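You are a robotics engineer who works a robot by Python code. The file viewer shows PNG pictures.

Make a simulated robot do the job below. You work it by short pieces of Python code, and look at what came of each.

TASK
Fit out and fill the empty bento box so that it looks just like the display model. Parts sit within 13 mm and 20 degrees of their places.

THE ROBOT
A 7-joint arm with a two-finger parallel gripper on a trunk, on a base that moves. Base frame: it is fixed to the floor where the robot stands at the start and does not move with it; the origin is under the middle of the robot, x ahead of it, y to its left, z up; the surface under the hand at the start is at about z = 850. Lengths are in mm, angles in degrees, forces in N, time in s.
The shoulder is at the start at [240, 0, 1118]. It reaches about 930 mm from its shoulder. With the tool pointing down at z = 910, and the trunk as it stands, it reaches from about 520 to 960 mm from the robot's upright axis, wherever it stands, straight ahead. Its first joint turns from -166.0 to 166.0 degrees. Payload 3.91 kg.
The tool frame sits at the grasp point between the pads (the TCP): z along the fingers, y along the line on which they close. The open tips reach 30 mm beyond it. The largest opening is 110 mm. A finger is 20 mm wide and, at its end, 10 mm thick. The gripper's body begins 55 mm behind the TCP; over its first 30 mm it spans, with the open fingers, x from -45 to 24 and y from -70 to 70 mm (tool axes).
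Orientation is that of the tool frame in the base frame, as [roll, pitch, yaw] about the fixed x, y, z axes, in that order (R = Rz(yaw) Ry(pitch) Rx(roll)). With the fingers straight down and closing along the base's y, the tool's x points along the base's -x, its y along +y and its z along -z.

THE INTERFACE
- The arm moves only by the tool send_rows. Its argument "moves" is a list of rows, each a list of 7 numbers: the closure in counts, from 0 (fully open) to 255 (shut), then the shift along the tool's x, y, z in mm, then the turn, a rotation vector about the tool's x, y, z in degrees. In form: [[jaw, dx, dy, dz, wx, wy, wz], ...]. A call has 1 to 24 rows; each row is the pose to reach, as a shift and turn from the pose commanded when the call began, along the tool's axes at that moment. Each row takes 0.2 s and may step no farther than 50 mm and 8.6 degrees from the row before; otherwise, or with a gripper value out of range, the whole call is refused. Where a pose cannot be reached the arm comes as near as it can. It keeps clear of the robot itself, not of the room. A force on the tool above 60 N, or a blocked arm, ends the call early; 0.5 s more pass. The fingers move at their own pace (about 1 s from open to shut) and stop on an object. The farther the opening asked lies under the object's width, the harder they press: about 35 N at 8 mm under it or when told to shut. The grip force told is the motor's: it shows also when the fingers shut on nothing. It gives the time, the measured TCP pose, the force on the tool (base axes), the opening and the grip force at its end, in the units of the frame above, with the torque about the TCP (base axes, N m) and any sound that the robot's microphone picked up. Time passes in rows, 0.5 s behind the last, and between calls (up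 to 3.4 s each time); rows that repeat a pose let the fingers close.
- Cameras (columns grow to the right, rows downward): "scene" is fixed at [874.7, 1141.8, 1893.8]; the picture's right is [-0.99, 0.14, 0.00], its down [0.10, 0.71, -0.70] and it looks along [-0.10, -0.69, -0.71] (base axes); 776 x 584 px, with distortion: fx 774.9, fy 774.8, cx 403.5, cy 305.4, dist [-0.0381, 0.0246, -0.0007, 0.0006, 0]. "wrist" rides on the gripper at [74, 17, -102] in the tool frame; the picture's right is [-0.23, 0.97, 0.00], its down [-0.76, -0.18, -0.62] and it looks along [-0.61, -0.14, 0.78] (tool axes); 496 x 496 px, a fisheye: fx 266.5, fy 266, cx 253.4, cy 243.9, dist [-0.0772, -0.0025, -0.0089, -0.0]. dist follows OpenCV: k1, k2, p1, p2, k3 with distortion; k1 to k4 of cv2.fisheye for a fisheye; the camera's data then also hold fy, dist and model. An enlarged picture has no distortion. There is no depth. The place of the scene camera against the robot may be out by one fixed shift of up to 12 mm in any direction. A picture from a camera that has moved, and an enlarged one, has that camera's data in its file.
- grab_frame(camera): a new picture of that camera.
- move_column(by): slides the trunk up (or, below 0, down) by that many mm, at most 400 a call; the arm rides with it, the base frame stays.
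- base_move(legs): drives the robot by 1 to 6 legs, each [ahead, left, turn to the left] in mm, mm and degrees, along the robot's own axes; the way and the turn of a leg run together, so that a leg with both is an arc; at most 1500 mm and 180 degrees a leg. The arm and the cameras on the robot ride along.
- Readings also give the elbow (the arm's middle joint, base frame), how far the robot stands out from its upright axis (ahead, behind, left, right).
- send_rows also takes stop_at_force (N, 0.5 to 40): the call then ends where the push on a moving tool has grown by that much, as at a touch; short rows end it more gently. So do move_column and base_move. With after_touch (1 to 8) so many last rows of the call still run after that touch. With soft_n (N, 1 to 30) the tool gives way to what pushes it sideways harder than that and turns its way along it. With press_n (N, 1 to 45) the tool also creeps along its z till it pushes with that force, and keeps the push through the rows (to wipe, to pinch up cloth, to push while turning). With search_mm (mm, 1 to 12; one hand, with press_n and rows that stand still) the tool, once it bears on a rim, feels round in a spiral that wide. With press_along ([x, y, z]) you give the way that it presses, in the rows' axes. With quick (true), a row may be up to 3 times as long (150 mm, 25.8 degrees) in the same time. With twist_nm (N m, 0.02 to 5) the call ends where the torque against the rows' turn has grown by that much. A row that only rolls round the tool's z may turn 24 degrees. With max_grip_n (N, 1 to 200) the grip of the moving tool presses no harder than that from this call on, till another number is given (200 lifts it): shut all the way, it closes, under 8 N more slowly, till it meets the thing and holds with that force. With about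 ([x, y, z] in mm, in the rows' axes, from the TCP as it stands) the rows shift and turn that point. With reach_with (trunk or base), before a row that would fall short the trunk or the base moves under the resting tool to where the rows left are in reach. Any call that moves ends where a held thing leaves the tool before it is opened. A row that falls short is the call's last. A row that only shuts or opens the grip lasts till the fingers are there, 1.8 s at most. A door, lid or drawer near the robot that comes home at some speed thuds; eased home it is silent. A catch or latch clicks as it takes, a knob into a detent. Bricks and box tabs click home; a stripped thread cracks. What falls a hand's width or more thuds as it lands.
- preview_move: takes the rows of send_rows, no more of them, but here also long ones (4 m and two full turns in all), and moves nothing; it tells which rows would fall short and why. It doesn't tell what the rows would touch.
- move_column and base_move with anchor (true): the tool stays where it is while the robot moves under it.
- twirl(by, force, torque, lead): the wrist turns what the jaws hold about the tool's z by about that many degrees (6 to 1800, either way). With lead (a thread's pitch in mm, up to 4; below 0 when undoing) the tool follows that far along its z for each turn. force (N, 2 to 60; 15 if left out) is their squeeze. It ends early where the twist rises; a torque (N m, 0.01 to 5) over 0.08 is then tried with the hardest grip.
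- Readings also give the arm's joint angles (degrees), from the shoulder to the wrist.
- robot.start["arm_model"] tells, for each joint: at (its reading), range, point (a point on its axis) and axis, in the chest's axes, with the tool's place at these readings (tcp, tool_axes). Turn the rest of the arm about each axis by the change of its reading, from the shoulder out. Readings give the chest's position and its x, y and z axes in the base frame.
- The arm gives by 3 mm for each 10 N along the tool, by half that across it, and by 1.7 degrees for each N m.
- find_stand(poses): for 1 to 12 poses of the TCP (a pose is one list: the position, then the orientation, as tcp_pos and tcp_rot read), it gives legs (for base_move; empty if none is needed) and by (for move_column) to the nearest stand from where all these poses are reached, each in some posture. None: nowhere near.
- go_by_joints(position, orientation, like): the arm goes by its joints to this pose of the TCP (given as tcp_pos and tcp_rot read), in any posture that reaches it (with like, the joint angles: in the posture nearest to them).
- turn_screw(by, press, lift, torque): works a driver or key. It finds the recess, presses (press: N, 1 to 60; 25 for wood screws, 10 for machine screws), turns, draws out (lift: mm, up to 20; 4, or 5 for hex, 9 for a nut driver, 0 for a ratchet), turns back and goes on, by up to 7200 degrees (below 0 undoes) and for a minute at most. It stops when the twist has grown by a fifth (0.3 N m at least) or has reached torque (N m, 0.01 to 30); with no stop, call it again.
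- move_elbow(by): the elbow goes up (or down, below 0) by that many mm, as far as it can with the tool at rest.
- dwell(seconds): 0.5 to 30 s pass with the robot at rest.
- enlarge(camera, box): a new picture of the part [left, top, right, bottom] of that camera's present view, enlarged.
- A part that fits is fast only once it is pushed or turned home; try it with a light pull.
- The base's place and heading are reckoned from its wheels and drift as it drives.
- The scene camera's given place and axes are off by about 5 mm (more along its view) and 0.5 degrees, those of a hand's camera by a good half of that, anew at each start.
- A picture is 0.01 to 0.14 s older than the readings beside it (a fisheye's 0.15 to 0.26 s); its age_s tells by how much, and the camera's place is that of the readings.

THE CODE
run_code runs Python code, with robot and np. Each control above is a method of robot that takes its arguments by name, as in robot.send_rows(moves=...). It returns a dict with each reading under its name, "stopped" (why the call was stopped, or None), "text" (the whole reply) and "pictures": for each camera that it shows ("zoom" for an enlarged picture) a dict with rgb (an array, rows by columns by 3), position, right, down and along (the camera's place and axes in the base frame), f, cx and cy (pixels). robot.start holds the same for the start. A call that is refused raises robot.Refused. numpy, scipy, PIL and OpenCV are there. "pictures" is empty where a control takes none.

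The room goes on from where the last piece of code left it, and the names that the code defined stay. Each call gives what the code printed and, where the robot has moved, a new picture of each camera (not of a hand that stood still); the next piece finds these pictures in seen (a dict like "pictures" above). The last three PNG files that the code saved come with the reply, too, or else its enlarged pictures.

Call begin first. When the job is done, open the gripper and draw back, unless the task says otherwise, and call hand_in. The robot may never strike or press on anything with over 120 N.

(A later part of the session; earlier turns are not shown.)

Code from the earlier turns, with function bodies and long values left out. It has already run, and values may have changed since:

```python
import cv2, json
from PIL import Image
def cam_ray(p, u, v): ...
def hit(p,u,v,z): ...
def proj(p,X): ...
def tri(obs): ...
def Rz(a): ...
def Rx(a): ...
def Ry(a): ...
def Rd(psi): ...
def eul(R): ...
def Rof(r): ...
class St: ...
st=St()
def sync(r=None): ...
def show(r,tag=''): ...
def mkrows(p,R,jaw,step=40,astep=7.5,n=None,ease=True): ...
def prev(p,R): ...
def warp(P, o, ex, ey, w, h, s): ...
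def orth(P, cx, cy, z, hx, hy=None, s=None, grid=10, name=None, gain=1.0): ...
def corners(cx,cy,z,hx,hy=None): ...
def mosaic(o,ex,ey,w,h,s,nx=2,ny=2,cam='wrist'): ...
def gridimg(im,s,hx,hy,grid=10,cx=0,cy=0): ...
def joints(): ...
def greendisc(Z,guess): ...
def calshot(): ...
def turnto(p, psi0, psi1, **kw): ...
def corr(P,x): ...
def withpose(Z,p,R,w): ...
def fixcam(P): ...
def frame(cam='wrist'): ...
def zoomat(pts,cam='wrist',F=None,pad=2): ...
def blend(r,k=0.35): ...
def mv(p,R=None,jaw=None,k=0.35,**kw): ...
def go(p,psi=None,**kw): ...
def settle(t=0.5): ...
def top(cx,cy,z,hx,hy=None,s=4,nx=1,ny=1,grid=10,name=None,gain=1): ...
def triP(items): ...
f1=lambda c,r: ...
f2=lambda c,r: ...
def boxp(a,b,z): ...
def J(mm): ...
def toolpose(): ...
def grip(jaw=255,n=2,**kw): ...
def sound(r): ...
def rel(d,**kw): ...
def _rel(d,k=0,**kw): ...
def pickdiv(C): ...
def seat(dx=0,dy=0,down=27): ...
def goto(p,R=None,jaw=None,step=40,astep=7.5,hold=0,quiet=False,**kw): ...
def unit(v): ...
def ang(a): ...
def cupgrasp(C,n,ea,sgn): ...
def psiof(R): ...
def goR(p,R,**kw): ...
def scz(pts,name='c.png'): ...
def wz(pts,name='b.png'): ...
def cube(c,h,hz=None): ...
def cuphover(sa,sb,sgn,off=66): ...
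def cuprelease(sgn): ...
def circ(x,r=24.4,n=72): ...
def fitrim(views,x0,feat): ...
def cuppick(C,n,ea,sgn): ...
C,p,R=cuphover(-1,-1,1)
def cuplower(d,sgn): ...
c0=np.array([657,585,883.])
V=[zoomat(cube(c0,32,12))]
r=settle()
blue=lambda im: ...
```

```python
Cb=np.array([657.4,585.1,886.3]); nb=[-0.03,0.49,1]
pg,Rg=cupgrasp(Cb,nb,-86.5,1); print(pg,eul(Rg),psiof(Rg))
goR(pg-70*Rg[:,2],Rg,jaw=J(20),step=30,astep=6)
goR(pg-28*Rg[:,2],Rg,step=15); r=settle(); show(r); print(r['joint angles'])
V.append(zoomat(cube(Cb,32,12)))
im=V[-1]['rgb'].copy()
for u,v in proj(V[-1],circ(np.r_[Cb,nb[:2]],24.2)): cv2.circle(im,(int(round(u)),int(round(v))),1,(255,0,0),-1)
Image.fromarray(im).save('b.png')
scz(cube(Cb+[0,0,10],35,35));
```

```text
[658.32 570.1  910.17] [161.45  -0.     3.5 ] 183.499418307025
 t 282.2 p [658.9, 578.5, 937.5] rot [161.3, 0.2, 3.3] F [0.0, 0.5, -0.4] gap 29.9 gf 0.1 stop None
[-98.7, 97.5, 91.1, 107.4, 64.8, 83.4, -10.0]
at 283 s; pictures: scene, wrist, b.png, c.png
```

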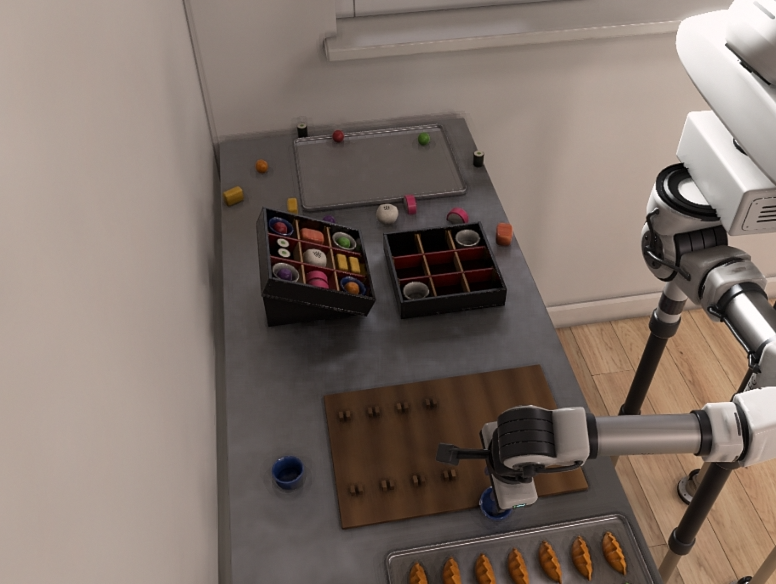

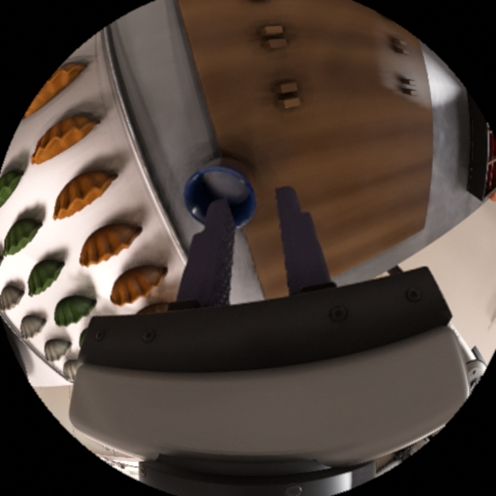

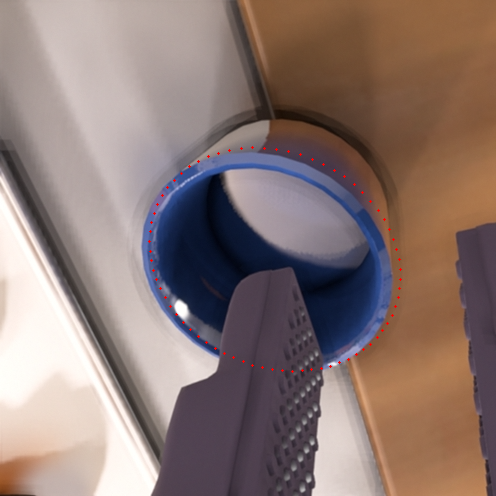

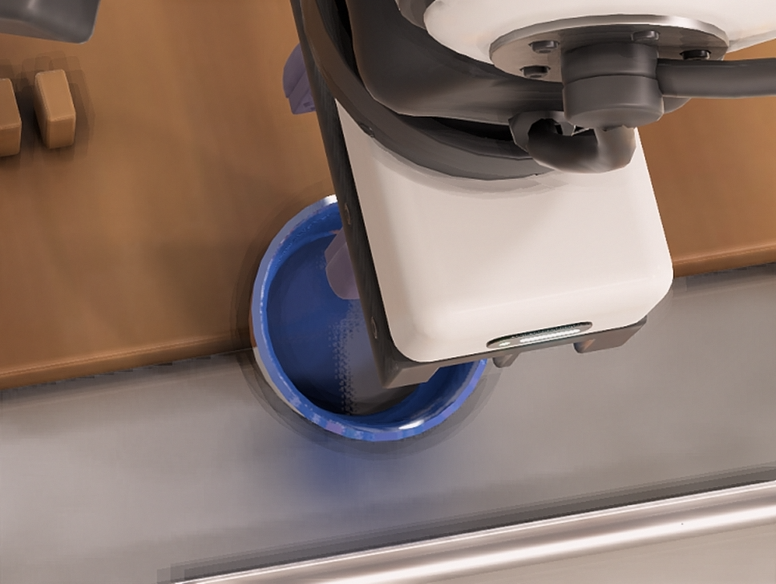

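```python
r=grip(J(20),3)
xb2=fitrim([V[1],V[2],V[3],V[3]],[657.4,586,887,-0.03,0.49],blue)
Cb=xb2[:3].copy(); nb=[xb2[3],xb2[4],1]
def cupgrab(C,n,ea,sgn):
    pg,Rg=cupgrasp(C,n,ea,sgn); print(pg,eul(Rg),psiof(Rg))
    goR(pg-26*Rg[:,2],Rg,step=15)
    r=goR(pg,Rg,step=5,stop_at_force=3,k=0); show(r); assert not r['stopped']
    r=grip(255,6,max_grip_n=15); sound(r); pt,Rt=toolpose(); print(pt-pg)
    assert 3.5<r['finger_gap']<7
    r=rel([0,0,20],step=5)
    r=rel([0,0,50],step=15); r=settle()
    pt,Rt=toolpose(); Cn=pt+Rt@(Rg.T@(C-pg)); nn=Rt@Rg.T@unit(n)
    Z=zoomat(cube(Cn,32,15)); im=Z['rgb'].copy()
    for u,v in proj(Z,circ(np.r_[Cn,nn[:2]/nn[2]])): cv2.circle(im,(int(round(u)),int(round(v))),1,(255,0,0),-1)
    Image.fromarray(im).save('b.png')
    return pg,Rg
assert np.linalg.norm(Cb-[657.4,586,887])<3
pg,Rg=cupgrab(Cb,nb,-86.5,1)
```

```text
grip t 284.8 p [658.4, 578.5, 936.2] rot [161.3, 0.2, 3.3] F [0.7, 0.2, -0.6] gap 19.7 gf 0.1 stop None
[657.42 585.56 886.97  -0.03   0.45] tilt 24.14206962171665 dir 93.8407006158634 -2.680596899051059
[658.33 569.73 910.3 ] [163.46  -0.15   3.5 ] 183.45464705846888
 t 286.9 p [658.3, 570.8, 910.0] rot [163.4, -0.2, 3.3] F [0.8, 0.1, -0.8] gap 19.7 gf 0.1 stop None
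grip t 289.3 p [658.2, 570.3, 910.5] rot [163.6, -0.4, 3.3] F [-0.9, 1.1, 0.4] gap 5.0 gf 14.7 stop None
  >> mean force: [0.3, 0.3, 0.36]
[0.4  0.22 0.4 ]
 t 290.6 p [657.9, 568.6, 931.0] rot [163.4, -0.1, 3.2] F [0.2, 0.2, -0.8] gap 5.0 gf 14.4 stop None
 t 291.9 p [659.9, 569.8, 980.7] rot [163.4, -0.2, 3.2] F [0.0, 0.1, -0.4] gap 5.0 gf 14.3 stop None
at 292 s; pictures: scene, wrist, a.png, b.png
```

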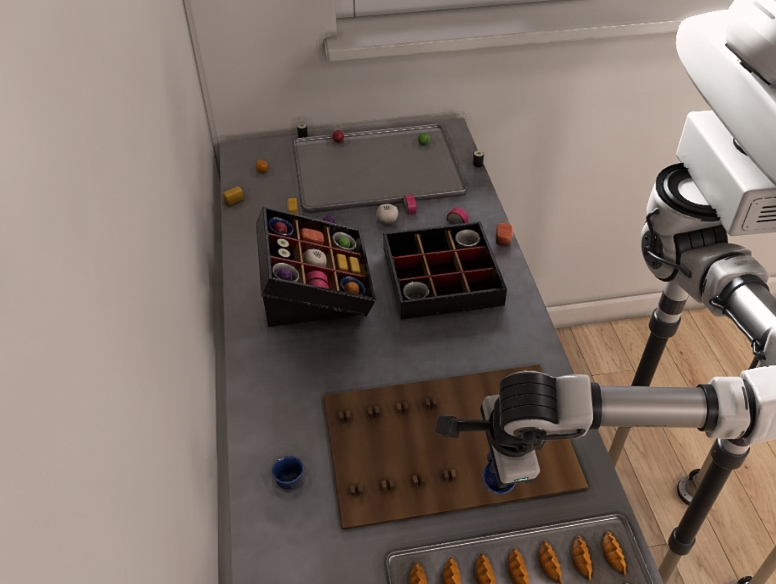

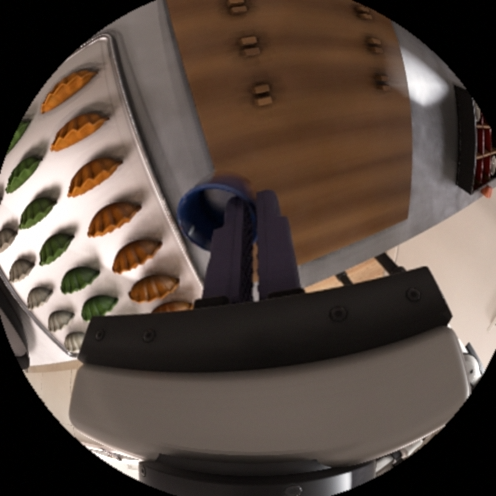

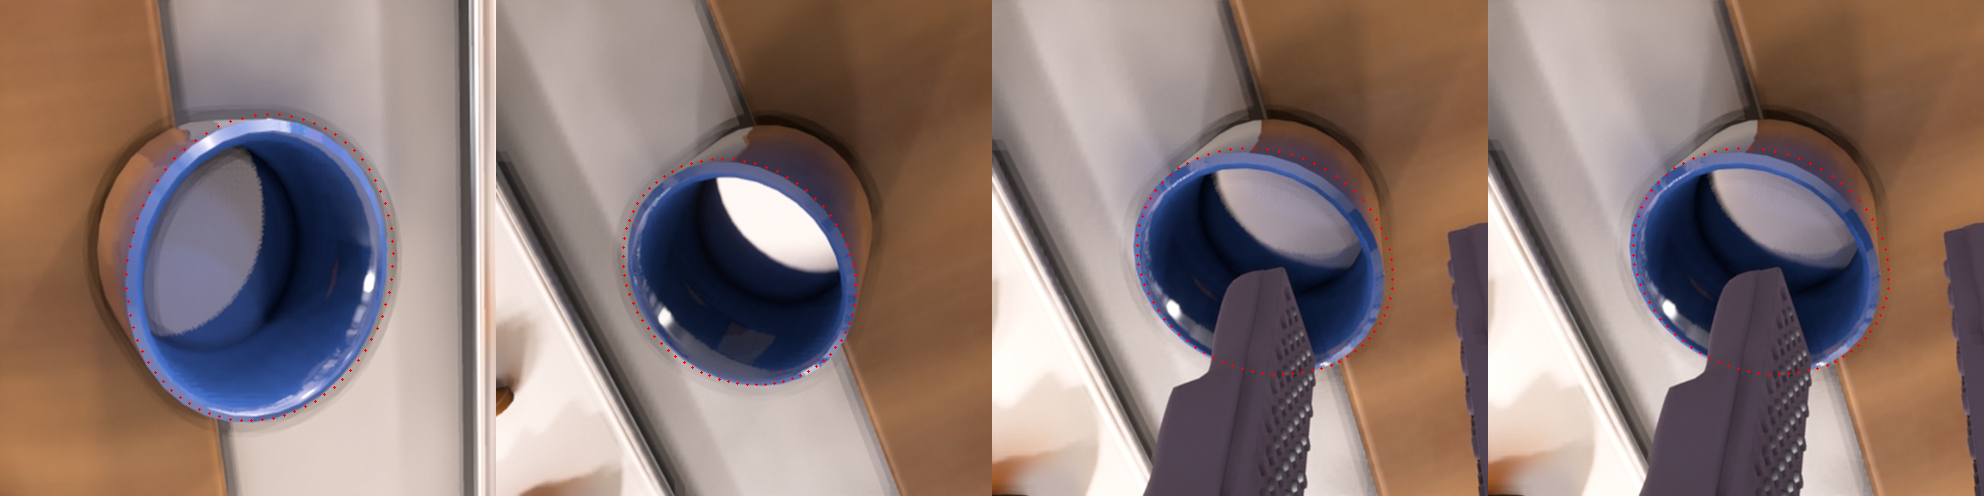

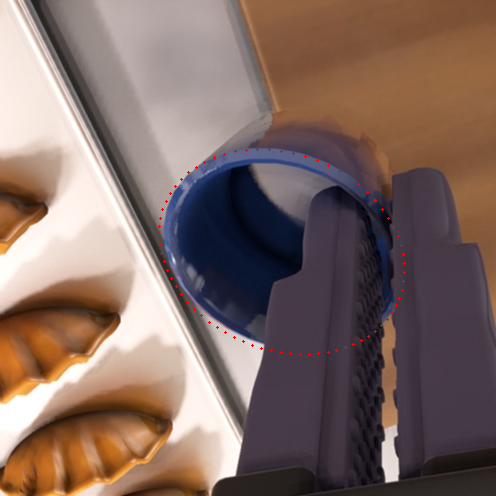

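```python
p_,R_=cupgrasp([0,0,0],[0,0,1],-80,1)
goR([660,420,985],R_,step=25,astep=5)
goR([640,250,985],R_,step=30,astep=5)
C,p,R=cuphover(-1,1,1)
```

```text
psi 227.75
 t 299.1 p [594.2, 112.9, 941.2] rot [-172.4, 0.0, 47.5] F [-0.7, -0.3, -0.6] gap 5.1 gf 14.0 stop None
[-31.1, 107.1, 90.4, 130.1, 70.9, 83.1, -144.0]
[-1.31  0.49 42.68]
at 299 s; pictures: scene, wrist, a.png, c.png
```

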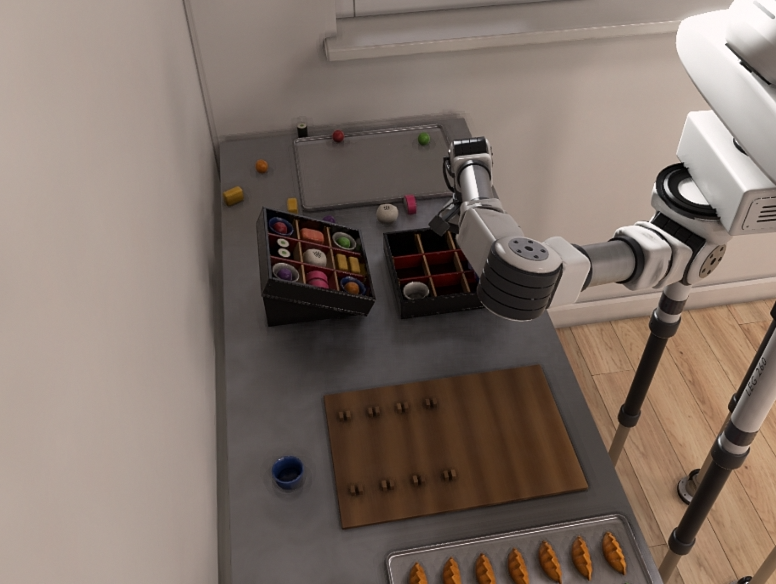

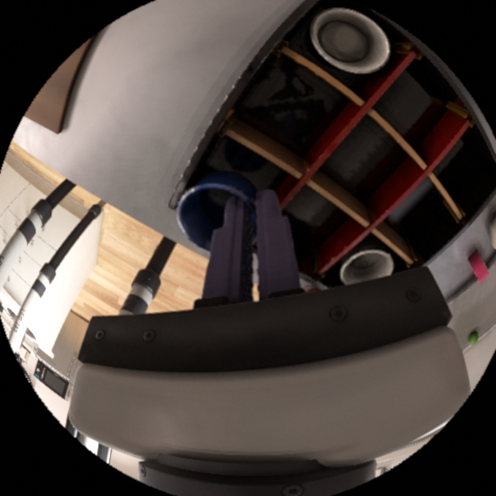

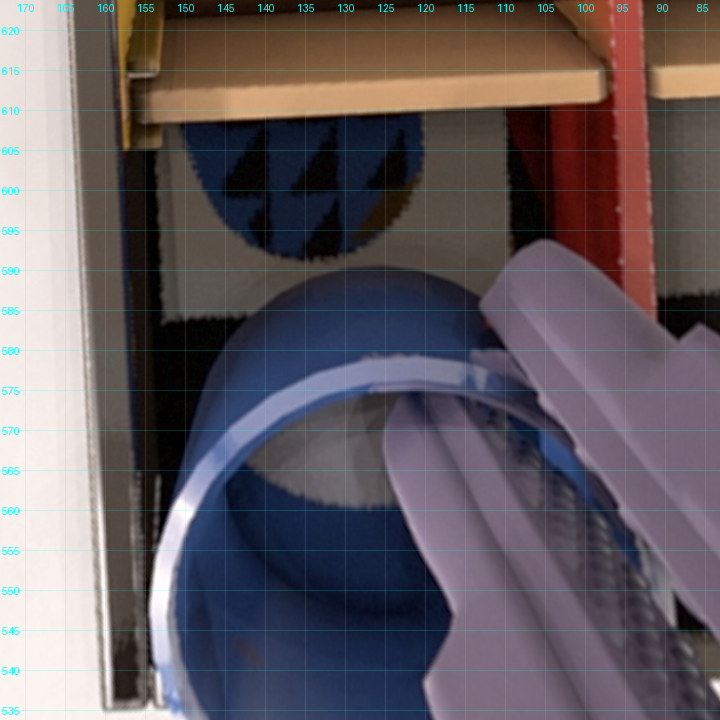

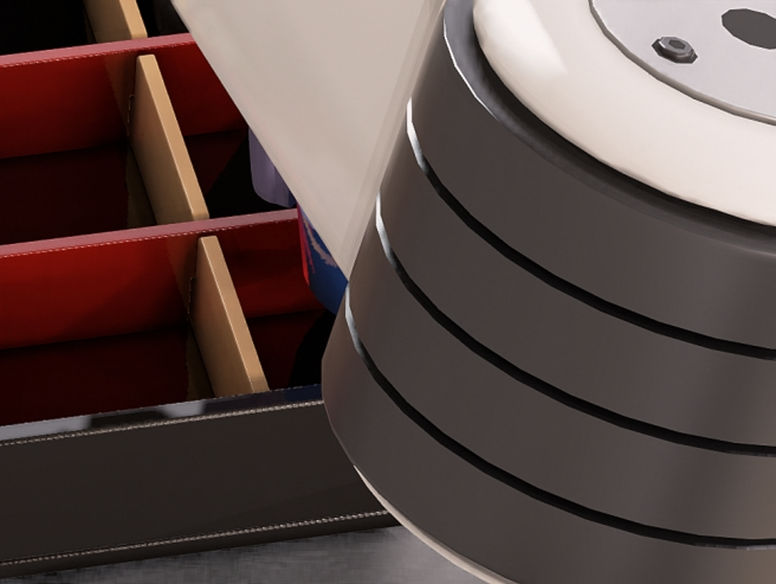

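```python
ok=cuplower([0.6,-0.8],1)
if ok:
    st.psi=psiof(st.R)
    go([680,280,1010],150,jaw=J(50),max_grip_n=200)
    go([860,440,1010],90)
    go([930,510,1000],90); r=settle(); settle(); print(r['joint angles'],r['elbow'])
    c0=np.array([963,485,880.])
    V=[zoomat(cube(c0,36,15))]
    im,T=top(963,485,880,45,s=8,name='b.png',grid=5)
```

```text
t 300.6 p [596.9, 111.1, 922.3] rot [-172.4, 0.0, 47.5] F [-0.5, 0.0, -0.1] gap 5.1 gf 14.6 stop None
STOP t 304.3 p [596.2, 112.5, 903.2] rot [-172.4, 0.0, 47.5] F [0.8, -0.2, -0.1] gap 5.1 gf 14.2 stop stopped in row 16: the force on the tool changed by as much as was asked; the commanded pose now lies on the row's line, as far along as the tool got
 t 304.3 p [596.2, 112.5, 903.2] rot [-172.4, 0.0, 47.5] F [0.8, -0.2, -0.1] gap 5.1 gf 14.2 stop stopped in row 16: the force on the tool changed by as much as was asked; the commanded pose now lies on the row's line, as far along as the tool got
  >> stopped in row 16: the force on the tool changed by as much as was asked; the commanded pose now lies on the row's line, as far along as the tool got
[1.8  0.1  4.79]
NOT DOWN
at 305 s; pictures: scene, wrist, a.png
```

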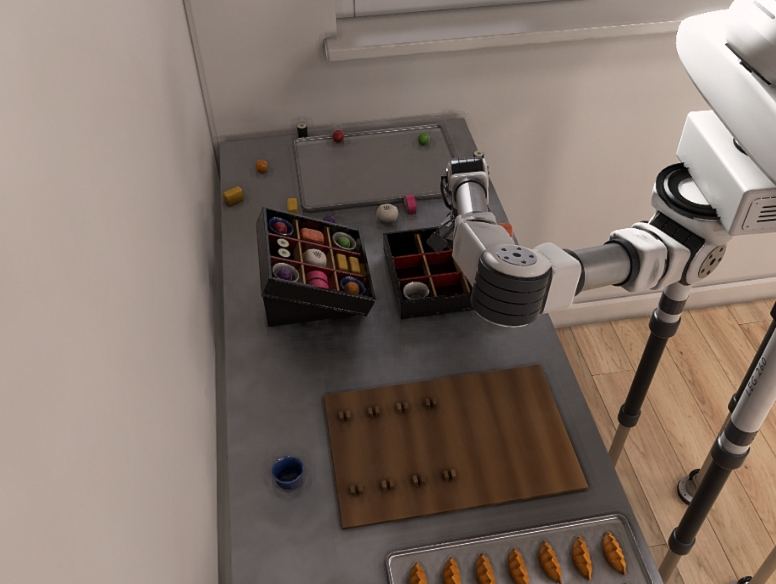

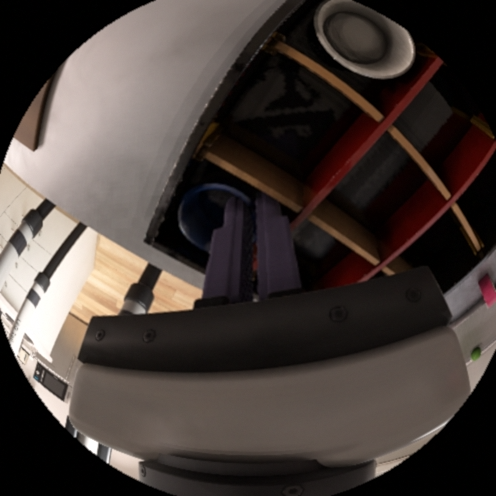

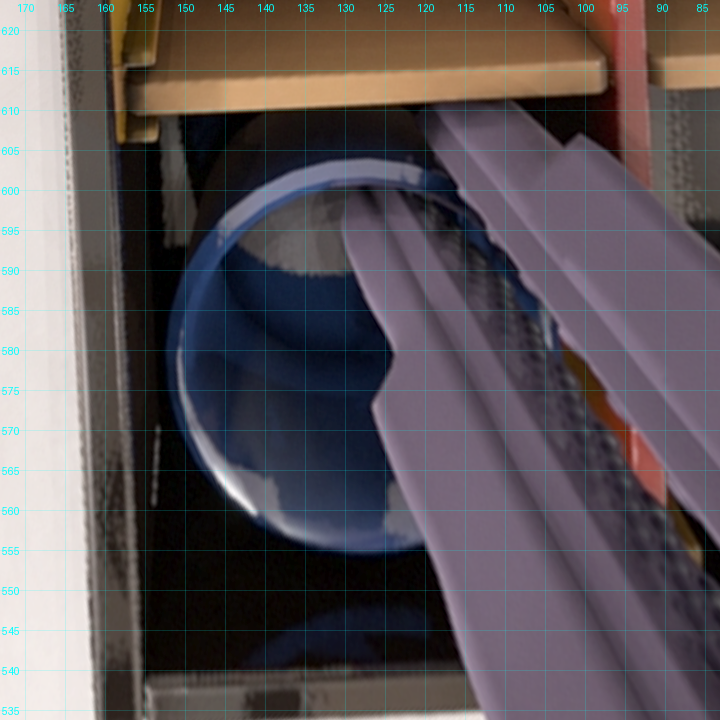

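```python
r=rel([0,0,-1.0],step=0.4,hold=3); print(r['torque'])
r=rel([0,0,-0.6],step=0.4,hold=3); print(r['torque'])
wz(cube(C+[0,0,0],40,15));
```

```text
t 306.0 p [598.2, 112.5, 904.0] rot [-172.5, -0.1, 47.4] F [-0.3, -0.5, 2.1] gap 5.1 gf 14.3 stop None
  >> mean force: [0.53, -0.15, 2.35]
[0.07, 0.06, 0.01]
 t 307.1 p [598.2, 112.5, 904.0] rot [-172.5, -0.1, 47.4] F [0.4, -0.8, 2.8] gap 5.1 gf 14.4 stop None
  >> mean force: [-0.11, -0.21, 2.63]
[0.09, 0.02, -0.08]
at 307 s; pictures: scene, wrist, b.png
```

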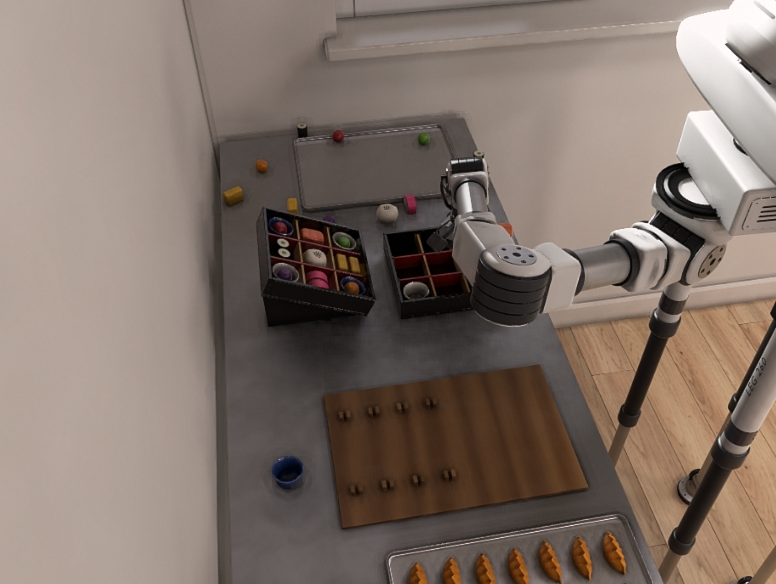

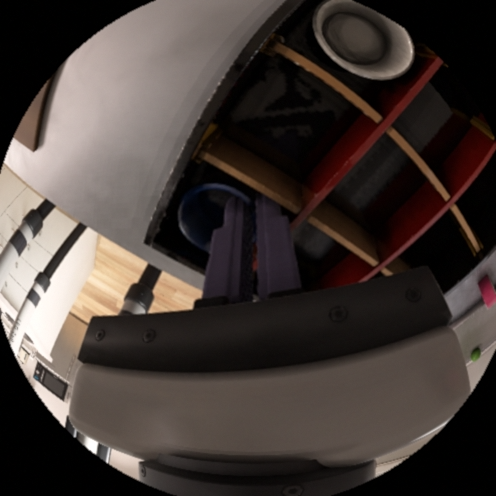

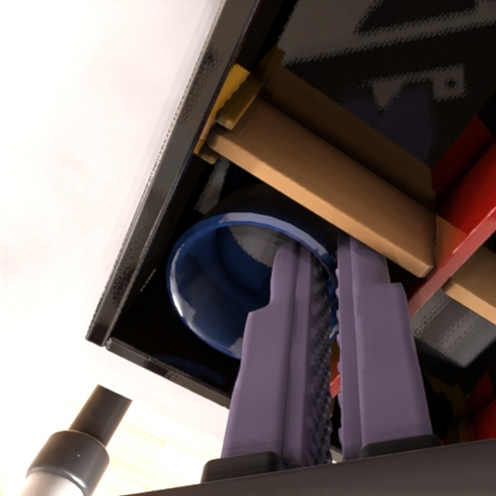

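```python
r=rel([0,0,1.2],step=0.6)
cuprelease(1)
st.psi=psiof(st.R)
go([680,280,1010],150,jaw=J(70),max_grip_n=200)
go([860,440,1010],90)
go([930,510,1000],90); r=settle(); settle(); print(r['joint angles'],r['elbow'])
c0=np.array([963,485,880.])
V=[zoomat(cube(c0,36,15))]
im,T=top(963,485,880,45,s=8,name='b.png',grid=5)
```

```text
t 307.8 p [598.1, 112.6, 904.1] rot [-172.6, 0.0, 47.4] F [-0.6, -0.7, 0.6] gap 5.1 gf 13.9 stop None
 t 308.7 p [595.2, 111.1, 903.4] rot [-172.6, 0.0, 47.4] F [-0.3, 0.3, -0.2] gap 5.1 gf 14.4 stop None
  >> mean force: [-0.16, 0.42, -0.13]
grip t 309.7 p [595.0, 111.4, 902.9] rot [-172.5, -0.1, 47.7] F [0.4, 0.1, 0.0] gap 10.1 gf 0.1 stop None
  >> mean force: [-0.16, 0.34, 0.56]
 t 310.2 p [595.1, 111.5, 902.9] rot [-172.5, -0.1, 47.7] F [-0.5, -0.3, -0.4] gap 10.1 gf 0.0 stop None
 t 311.8 p [598.9, 109.7, 927.0] rot [-172.5, -0.1, 47.7] F [-0.3, -1.1, -0.1] gap 10.1 gf 0.0 stop None
 t 312.6 p [599.3, 109.0, 967.4] rot [-172.6, -0.1, 47.7] F [-0.6, 0.2, 0.0] gap 10.1 gf 0.0 stop None
[-49.5, 96.6, 83.2, 61.8, 87.6, 98.8, 77.1] [571.9, 551.5, 1148.8]
at 320 s; pictures: scene, wrist, b.png
```

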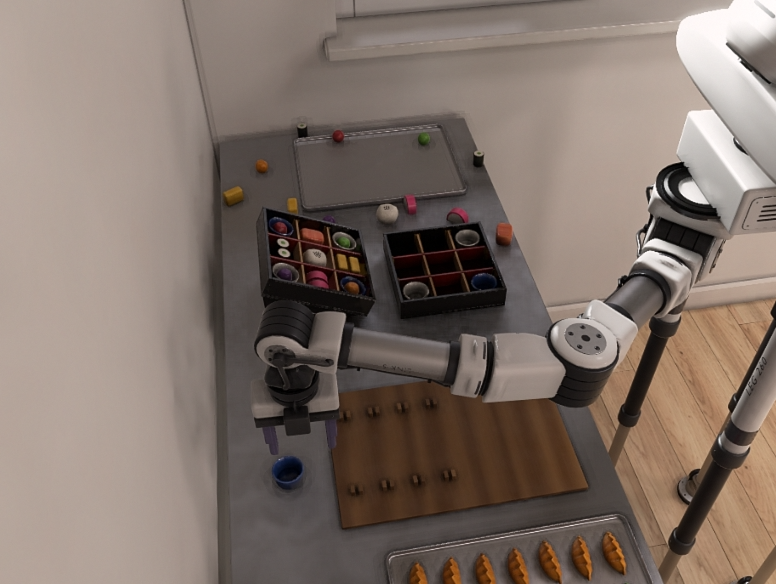

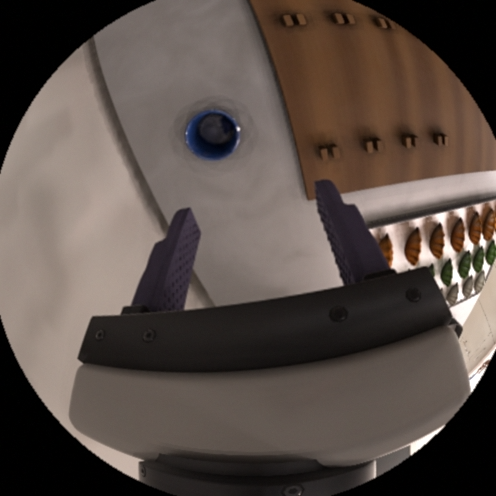

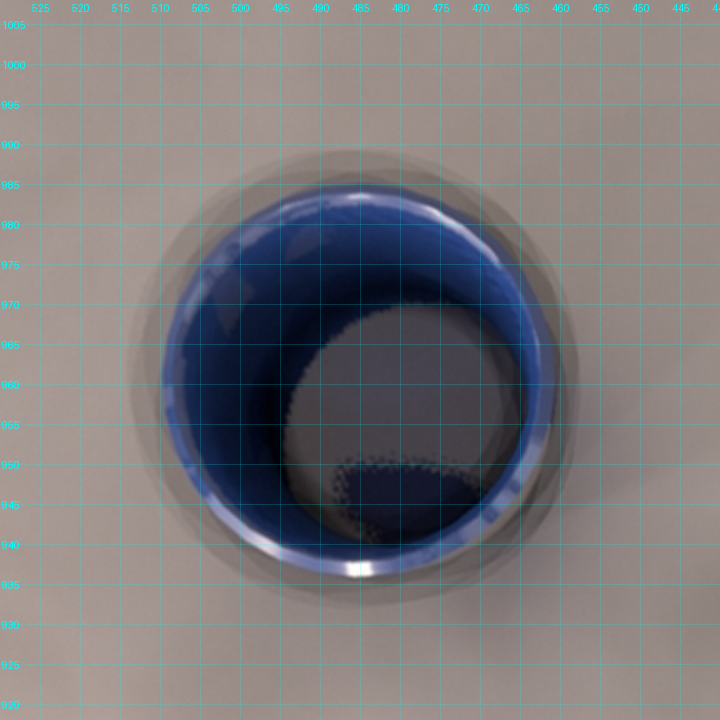

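```python
Cb=np.array([960.5,485.3,880]); 
pg,Rg=cupgrasp(Cb,[0,0,1],180,1)
goR(pg-60*Rg[:,2],Rg,jaw=J(20),step=20,astep=4); grip(J(20),2)
pg,Rg=cupgrab(Cb,[0,0,1],180,1)
goR([800,400,985],Rg,step=30)
goR([690,200,985],Rg,step=30)
C,p,R=cuphover(1,-1,1)
```

```text
grip t 321.3 p [927.8, 484.8, 953.2] rot [-172.5, 0.0, -89.9] F [0.7, -0.2, 0.0] gap 19.4 gf 0.1 stop None
[936.49 485.3  894.81] [-172.4    0.   -90. ] 90.0
 t 323.8 p [937.4, 486.0, 894.9] rot [-172.5, 0.0, -89.9] F [0.1, -0.4, -0.2] gap 19.4 gf 0.1 stop None
grip t 326.2 p [936.9, 486.3, 894.2] rot [-172.4, 0.4, -90.1] F [0.4, -0.5, 0.2] gap 5.0 gf 14.7 stop None
  >> mean force: [0.19, 0.04, 0.35]
[ 0.08  2.25 -0.04]
 t 327.3 p [936.5, 487.5, 914.4] rot [-172.4, 0.4, -90.1] F [0.5, -0.7, -0.5] gap 5.0 gf 14.4 stop None
 t 328.6 p [936.9, 485.1, 965.0] rot [-172.4, 0.4, -90.1] F [0.9, 0.9, -0.4] gap 5.0 gf 14.5 stop None
psi 47.75
 t 336.2 p [697.9, 19.5, 942.6] rot [-172.3, 0.2, -132.2] F [-0.3, 0.0, -0.2] gap 5.0 gf 14.2 stop None
[-20.9, 92.8, 85.5, 114.1, 91.8, 88.2, 39.1]
[-0.78  1.68 44.19]
at 336 s; pictures: scene, wrist, b.png, a.png, c.png
```

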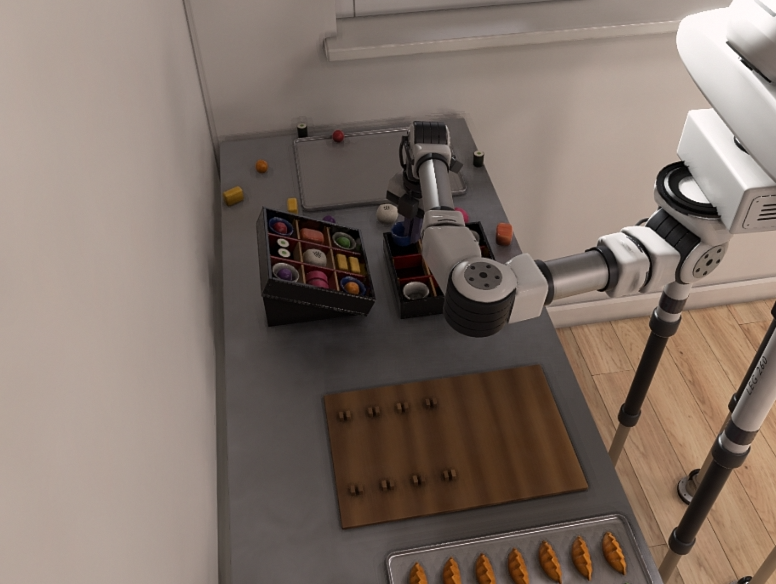

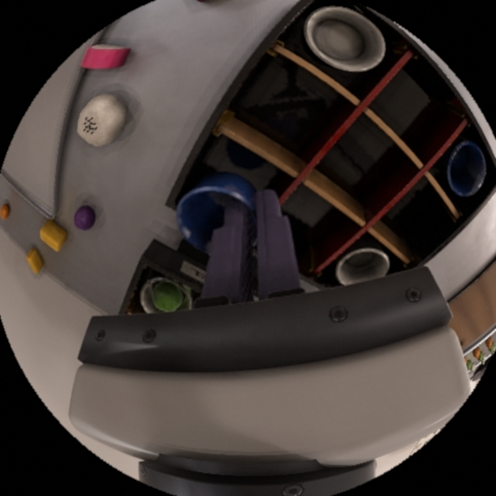

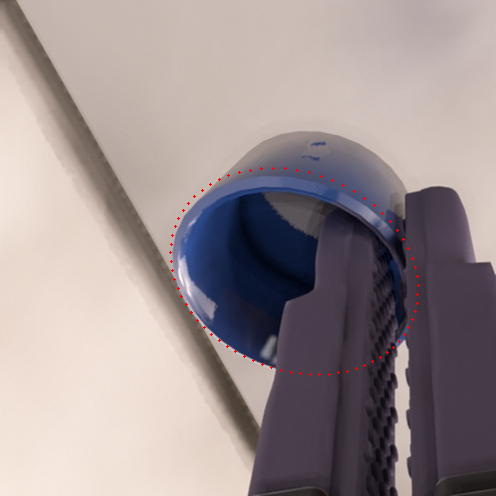

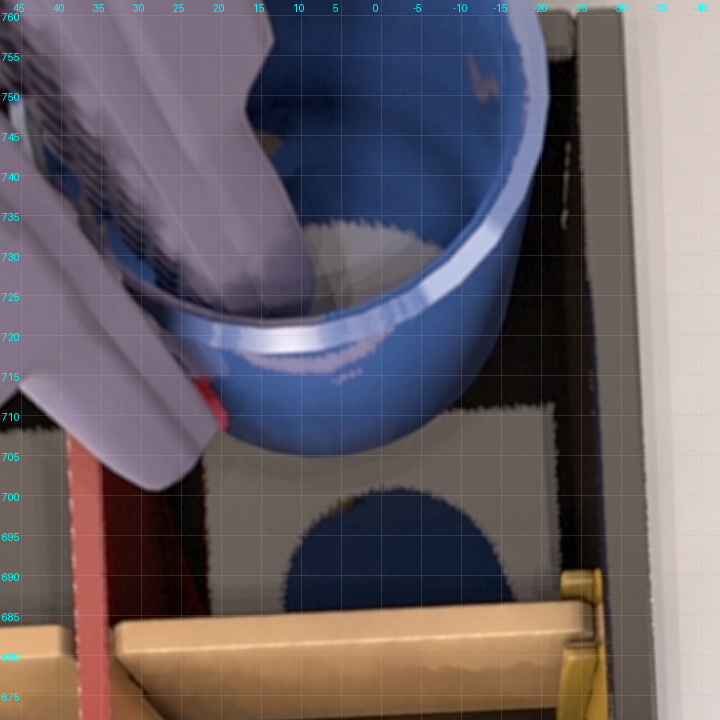

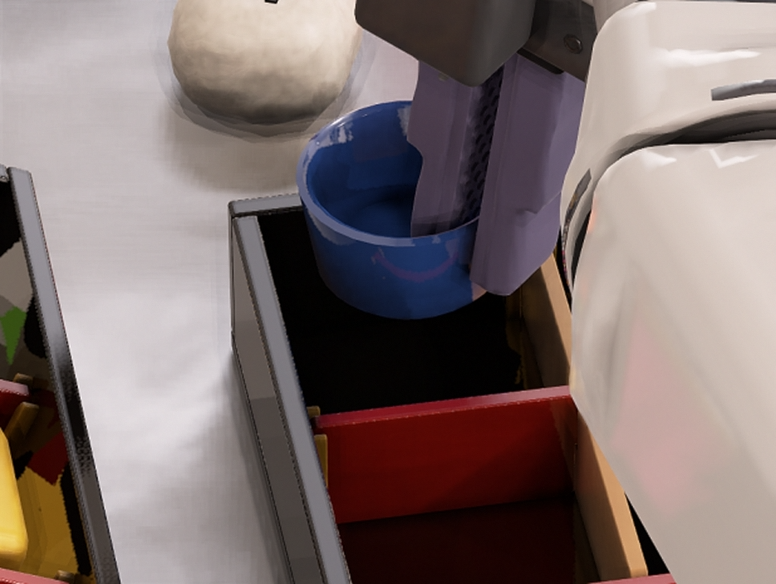

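```python
ok=cuplower([0,-1.3],1)
if ok:
    st.psi=psiof(st.R)
    go([710,50,1030],0,jaw=0,max_grip_n=200); r=settle(); r=settle()
    im,T=top(648,66,886,112,s=4,nx=2,ny=2,name='a.png',gain=1.2); print(T[0]['position'])
```

```text
t 337.8 p [698.9, 17.3, 922.5] rot [-172.3, 0.2, -132.2] F [0.0, 0.2, 0.3] gap 5.0 gf 14.2 stop None
STOP t 341.7 p [698.3, 16.8, 901.4] rot [-172.2, 0.2, -132.2] F [-0.6, 0.5, 0.8] gap 5.1 gf 14.3 stop stopped in row 17: the force on the tool changed by as much as was asked; the commanded pose now lies on the row's line, as far along as the tool got
 t 341.7 p [698.3, 16.8, 901.4] rot [-172.2, 0.2, -132.2] F [-0.6, 0.5, 0.8] gap 5.1 gf 14.3 stop stopped in row 17: the force on the tool changed by as much as was asked; the commanded pose now lies on the row's line, as far along as the tool got
  >> stopped in row 17: the force on the tool changed by as much as was asked; the commanded pose now lies on the row's line, as far along as the tool got
[-0.61 -1.64  2.48]
 t 343.1 p [698.1, 16.3, 901.0] rot [-172.0, 0.3, -132.2] F [-0.1, -0.3, 1.8] gap 5.1 gf 14.7 stop None
  >> mean force: [0.07, 0.5, 2.35]
grip t 344.3 p [699.3, 16.7, 900.9] rot [-172.6, 0.0, -132.2] F [1.2, -1.4, 0.7] gap 10.0 gf 0.2 stop None
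  >> mean force: [0.97, -0.19, 1.7]
 t 344.8 p [699.4, 16.7, 900.9] rot [-172.6, 0.0, -132.2] F [-0.3, -0.1, -0.3] gap 10.0 gf 0.1 stop None
 t 346.4 p [697.9, 18.9, 925.1] rot [-172.6, 0.0, -132.2] F [0.1, 0.1, 0.3] gap 10.1 gf 0.0 stop None
 t 347.2 p [697.9, 18.1, 963.5] rot [-172.6, 0.0, -132.2] F [-1.0, 0.5, 0.6] gap 10.1 gf 0.0 stop None
[ 637.5    66.45 1131.81]
at 350 s; pictures: scene, wrist, a.png
```

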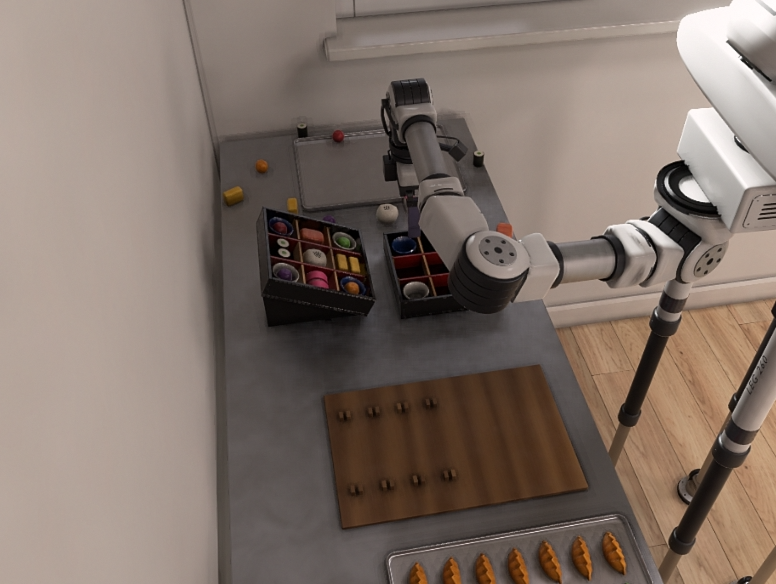

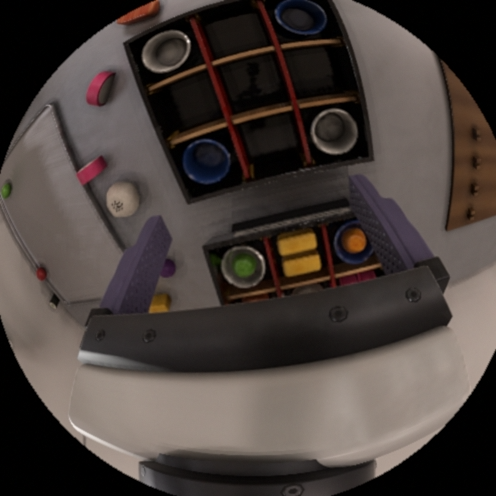

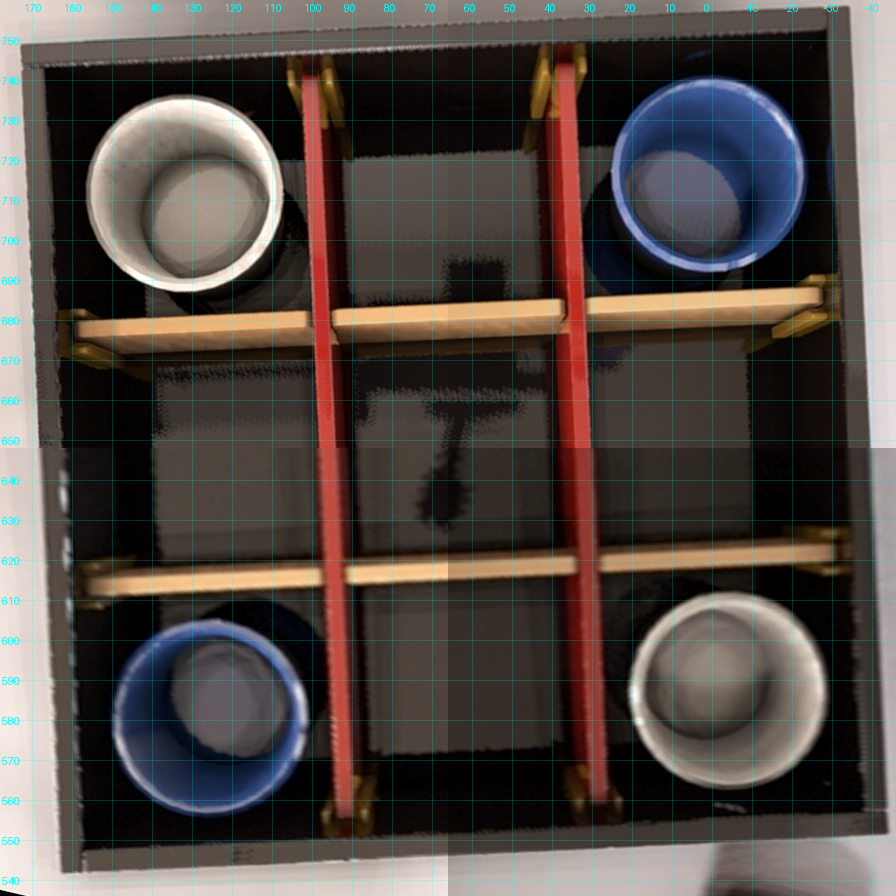

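```python
BC=np.array([648.8,65.0])
go([680,-115,1010],0); settle(); settle()
imF1,T=top(660,-120,878,115,70,s=4,nx=1,ny=2,name='a.png'); CF1=T[0]['position']; print(CF1)
go([690,-150,1010],-90 if False else 180); r=settle(); settle(); print(r['joint angles'])
imF2,T=top(660,-120,878,115,70,s=4,nx=1,ny=2,name='b.png'); CF2=T[0]['position']; print(CF2)
```

```text
[ 608.5   -98.35 1113.01]
[10.3, 110.6, 98.3, 79.7, 68.0, 85.8, -87.4]
[ 765.71 -166.15 1112.64]
at 359 s; pictures: scene, wrist, a.png, b.png
```

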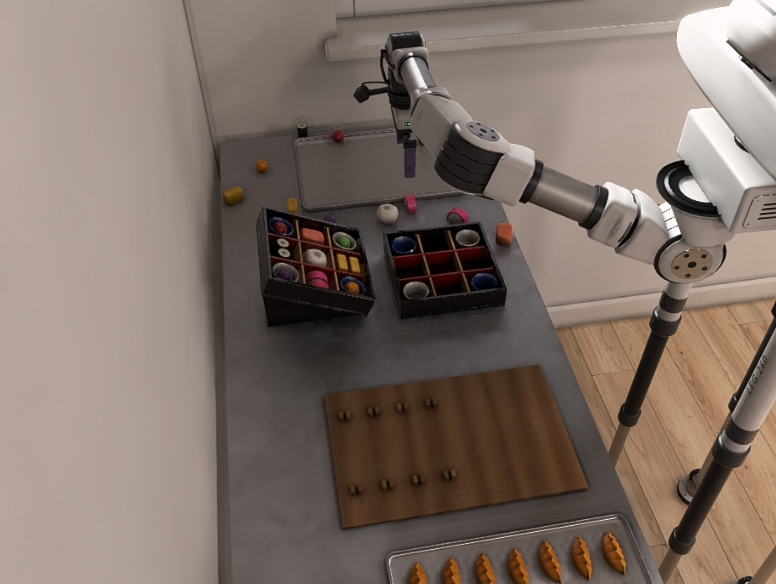

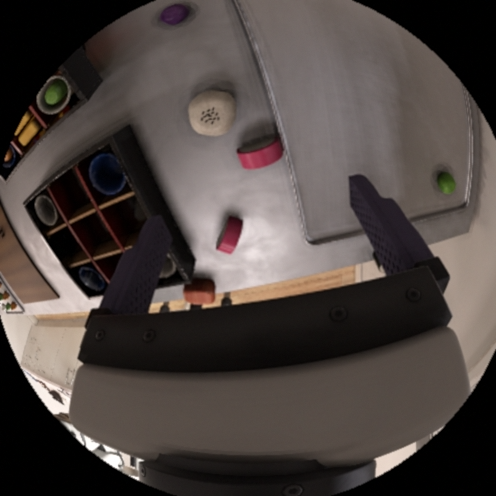

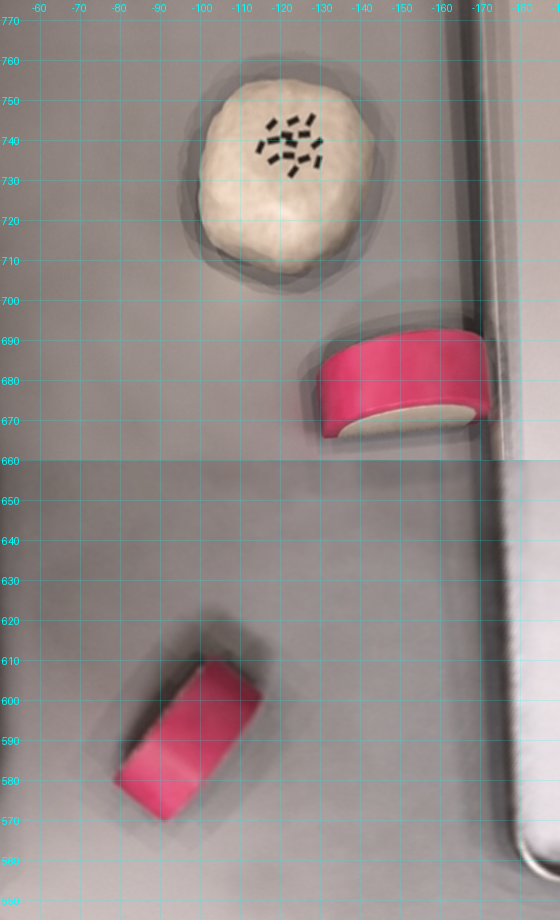

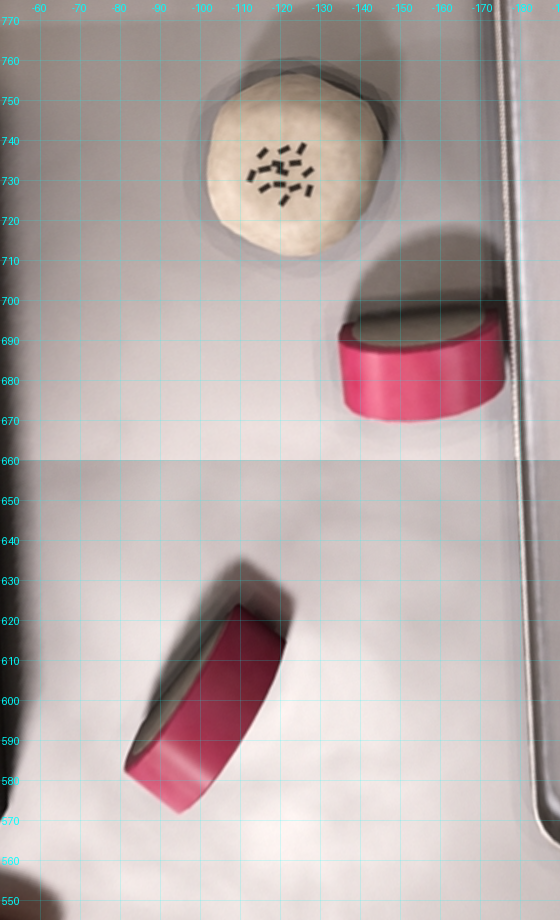

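```python
from scipy.spatial.distance import cdist
dS=np.array([(453,418),(437,425),(417,434),(451,434),(467,439),(435,440),(423,448),(441,446),(413,458),(443,459),(458,458),(473,457),(429,467),(451,473)],float)
lS=np.array([(311,120),(293,121),(272,124),(304,134),(286,135),(273,140),(291,143),(317,143),(260,147),(288,156),(273,159),(303,159),(318,161),(293,171)],float)
toxy=lambda P:-(P-P.mean(0))[:,::-1]/4
a,b=toxy(dS),toxy(lS)
sc=sorted((cdist((Rz(t)[:2,:2]@b.T).T,a).min(1).mean(),t) for t in range(-180,180,2)); print(sc[:6], sc[12:16])
Zs=robot.enlarge(camera='scene',box=[370,185,430,230])['pictures']['zoom']
im,T=top(680,-150,865,35,35,s=10,name='a.png',grid=5)
Image.fromarray(Zs['rgb']).save('c.png')
go([600,-140,950],0); r=settle(); settle(); print(r['joint angles'])
im,T=mosaic([673,-115,895],[0,-1,0],[0,0,-1],80,55,10,1,1); I=gridimg(im,10,27.5,40,5,867.5,-155); I.save('b.png')
```

```text
[(np.float64(0.1839413000320064), 16), (np.float64(0.20338594045994393), 18), (np.float64(0.2866212439013068), 14), (np.float64(0.3442237409342671), 20), (np.float64(0.45670830715967264), 12), (np.float64(0.5208713962278244), 22)] [(np.float64(0.8273808466677718), -120), (np.float64(0.835158516994353), -122), (np.float64(0.8546359269664696), -118), (np.float64(0.8601037563680577), 150)]
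[8.4, 98.1, 90.1, 97.5, 82.0, 88.5, 74.1]
at 366 s; pictures: scene, wrist, a.png, c.png, b.png
```

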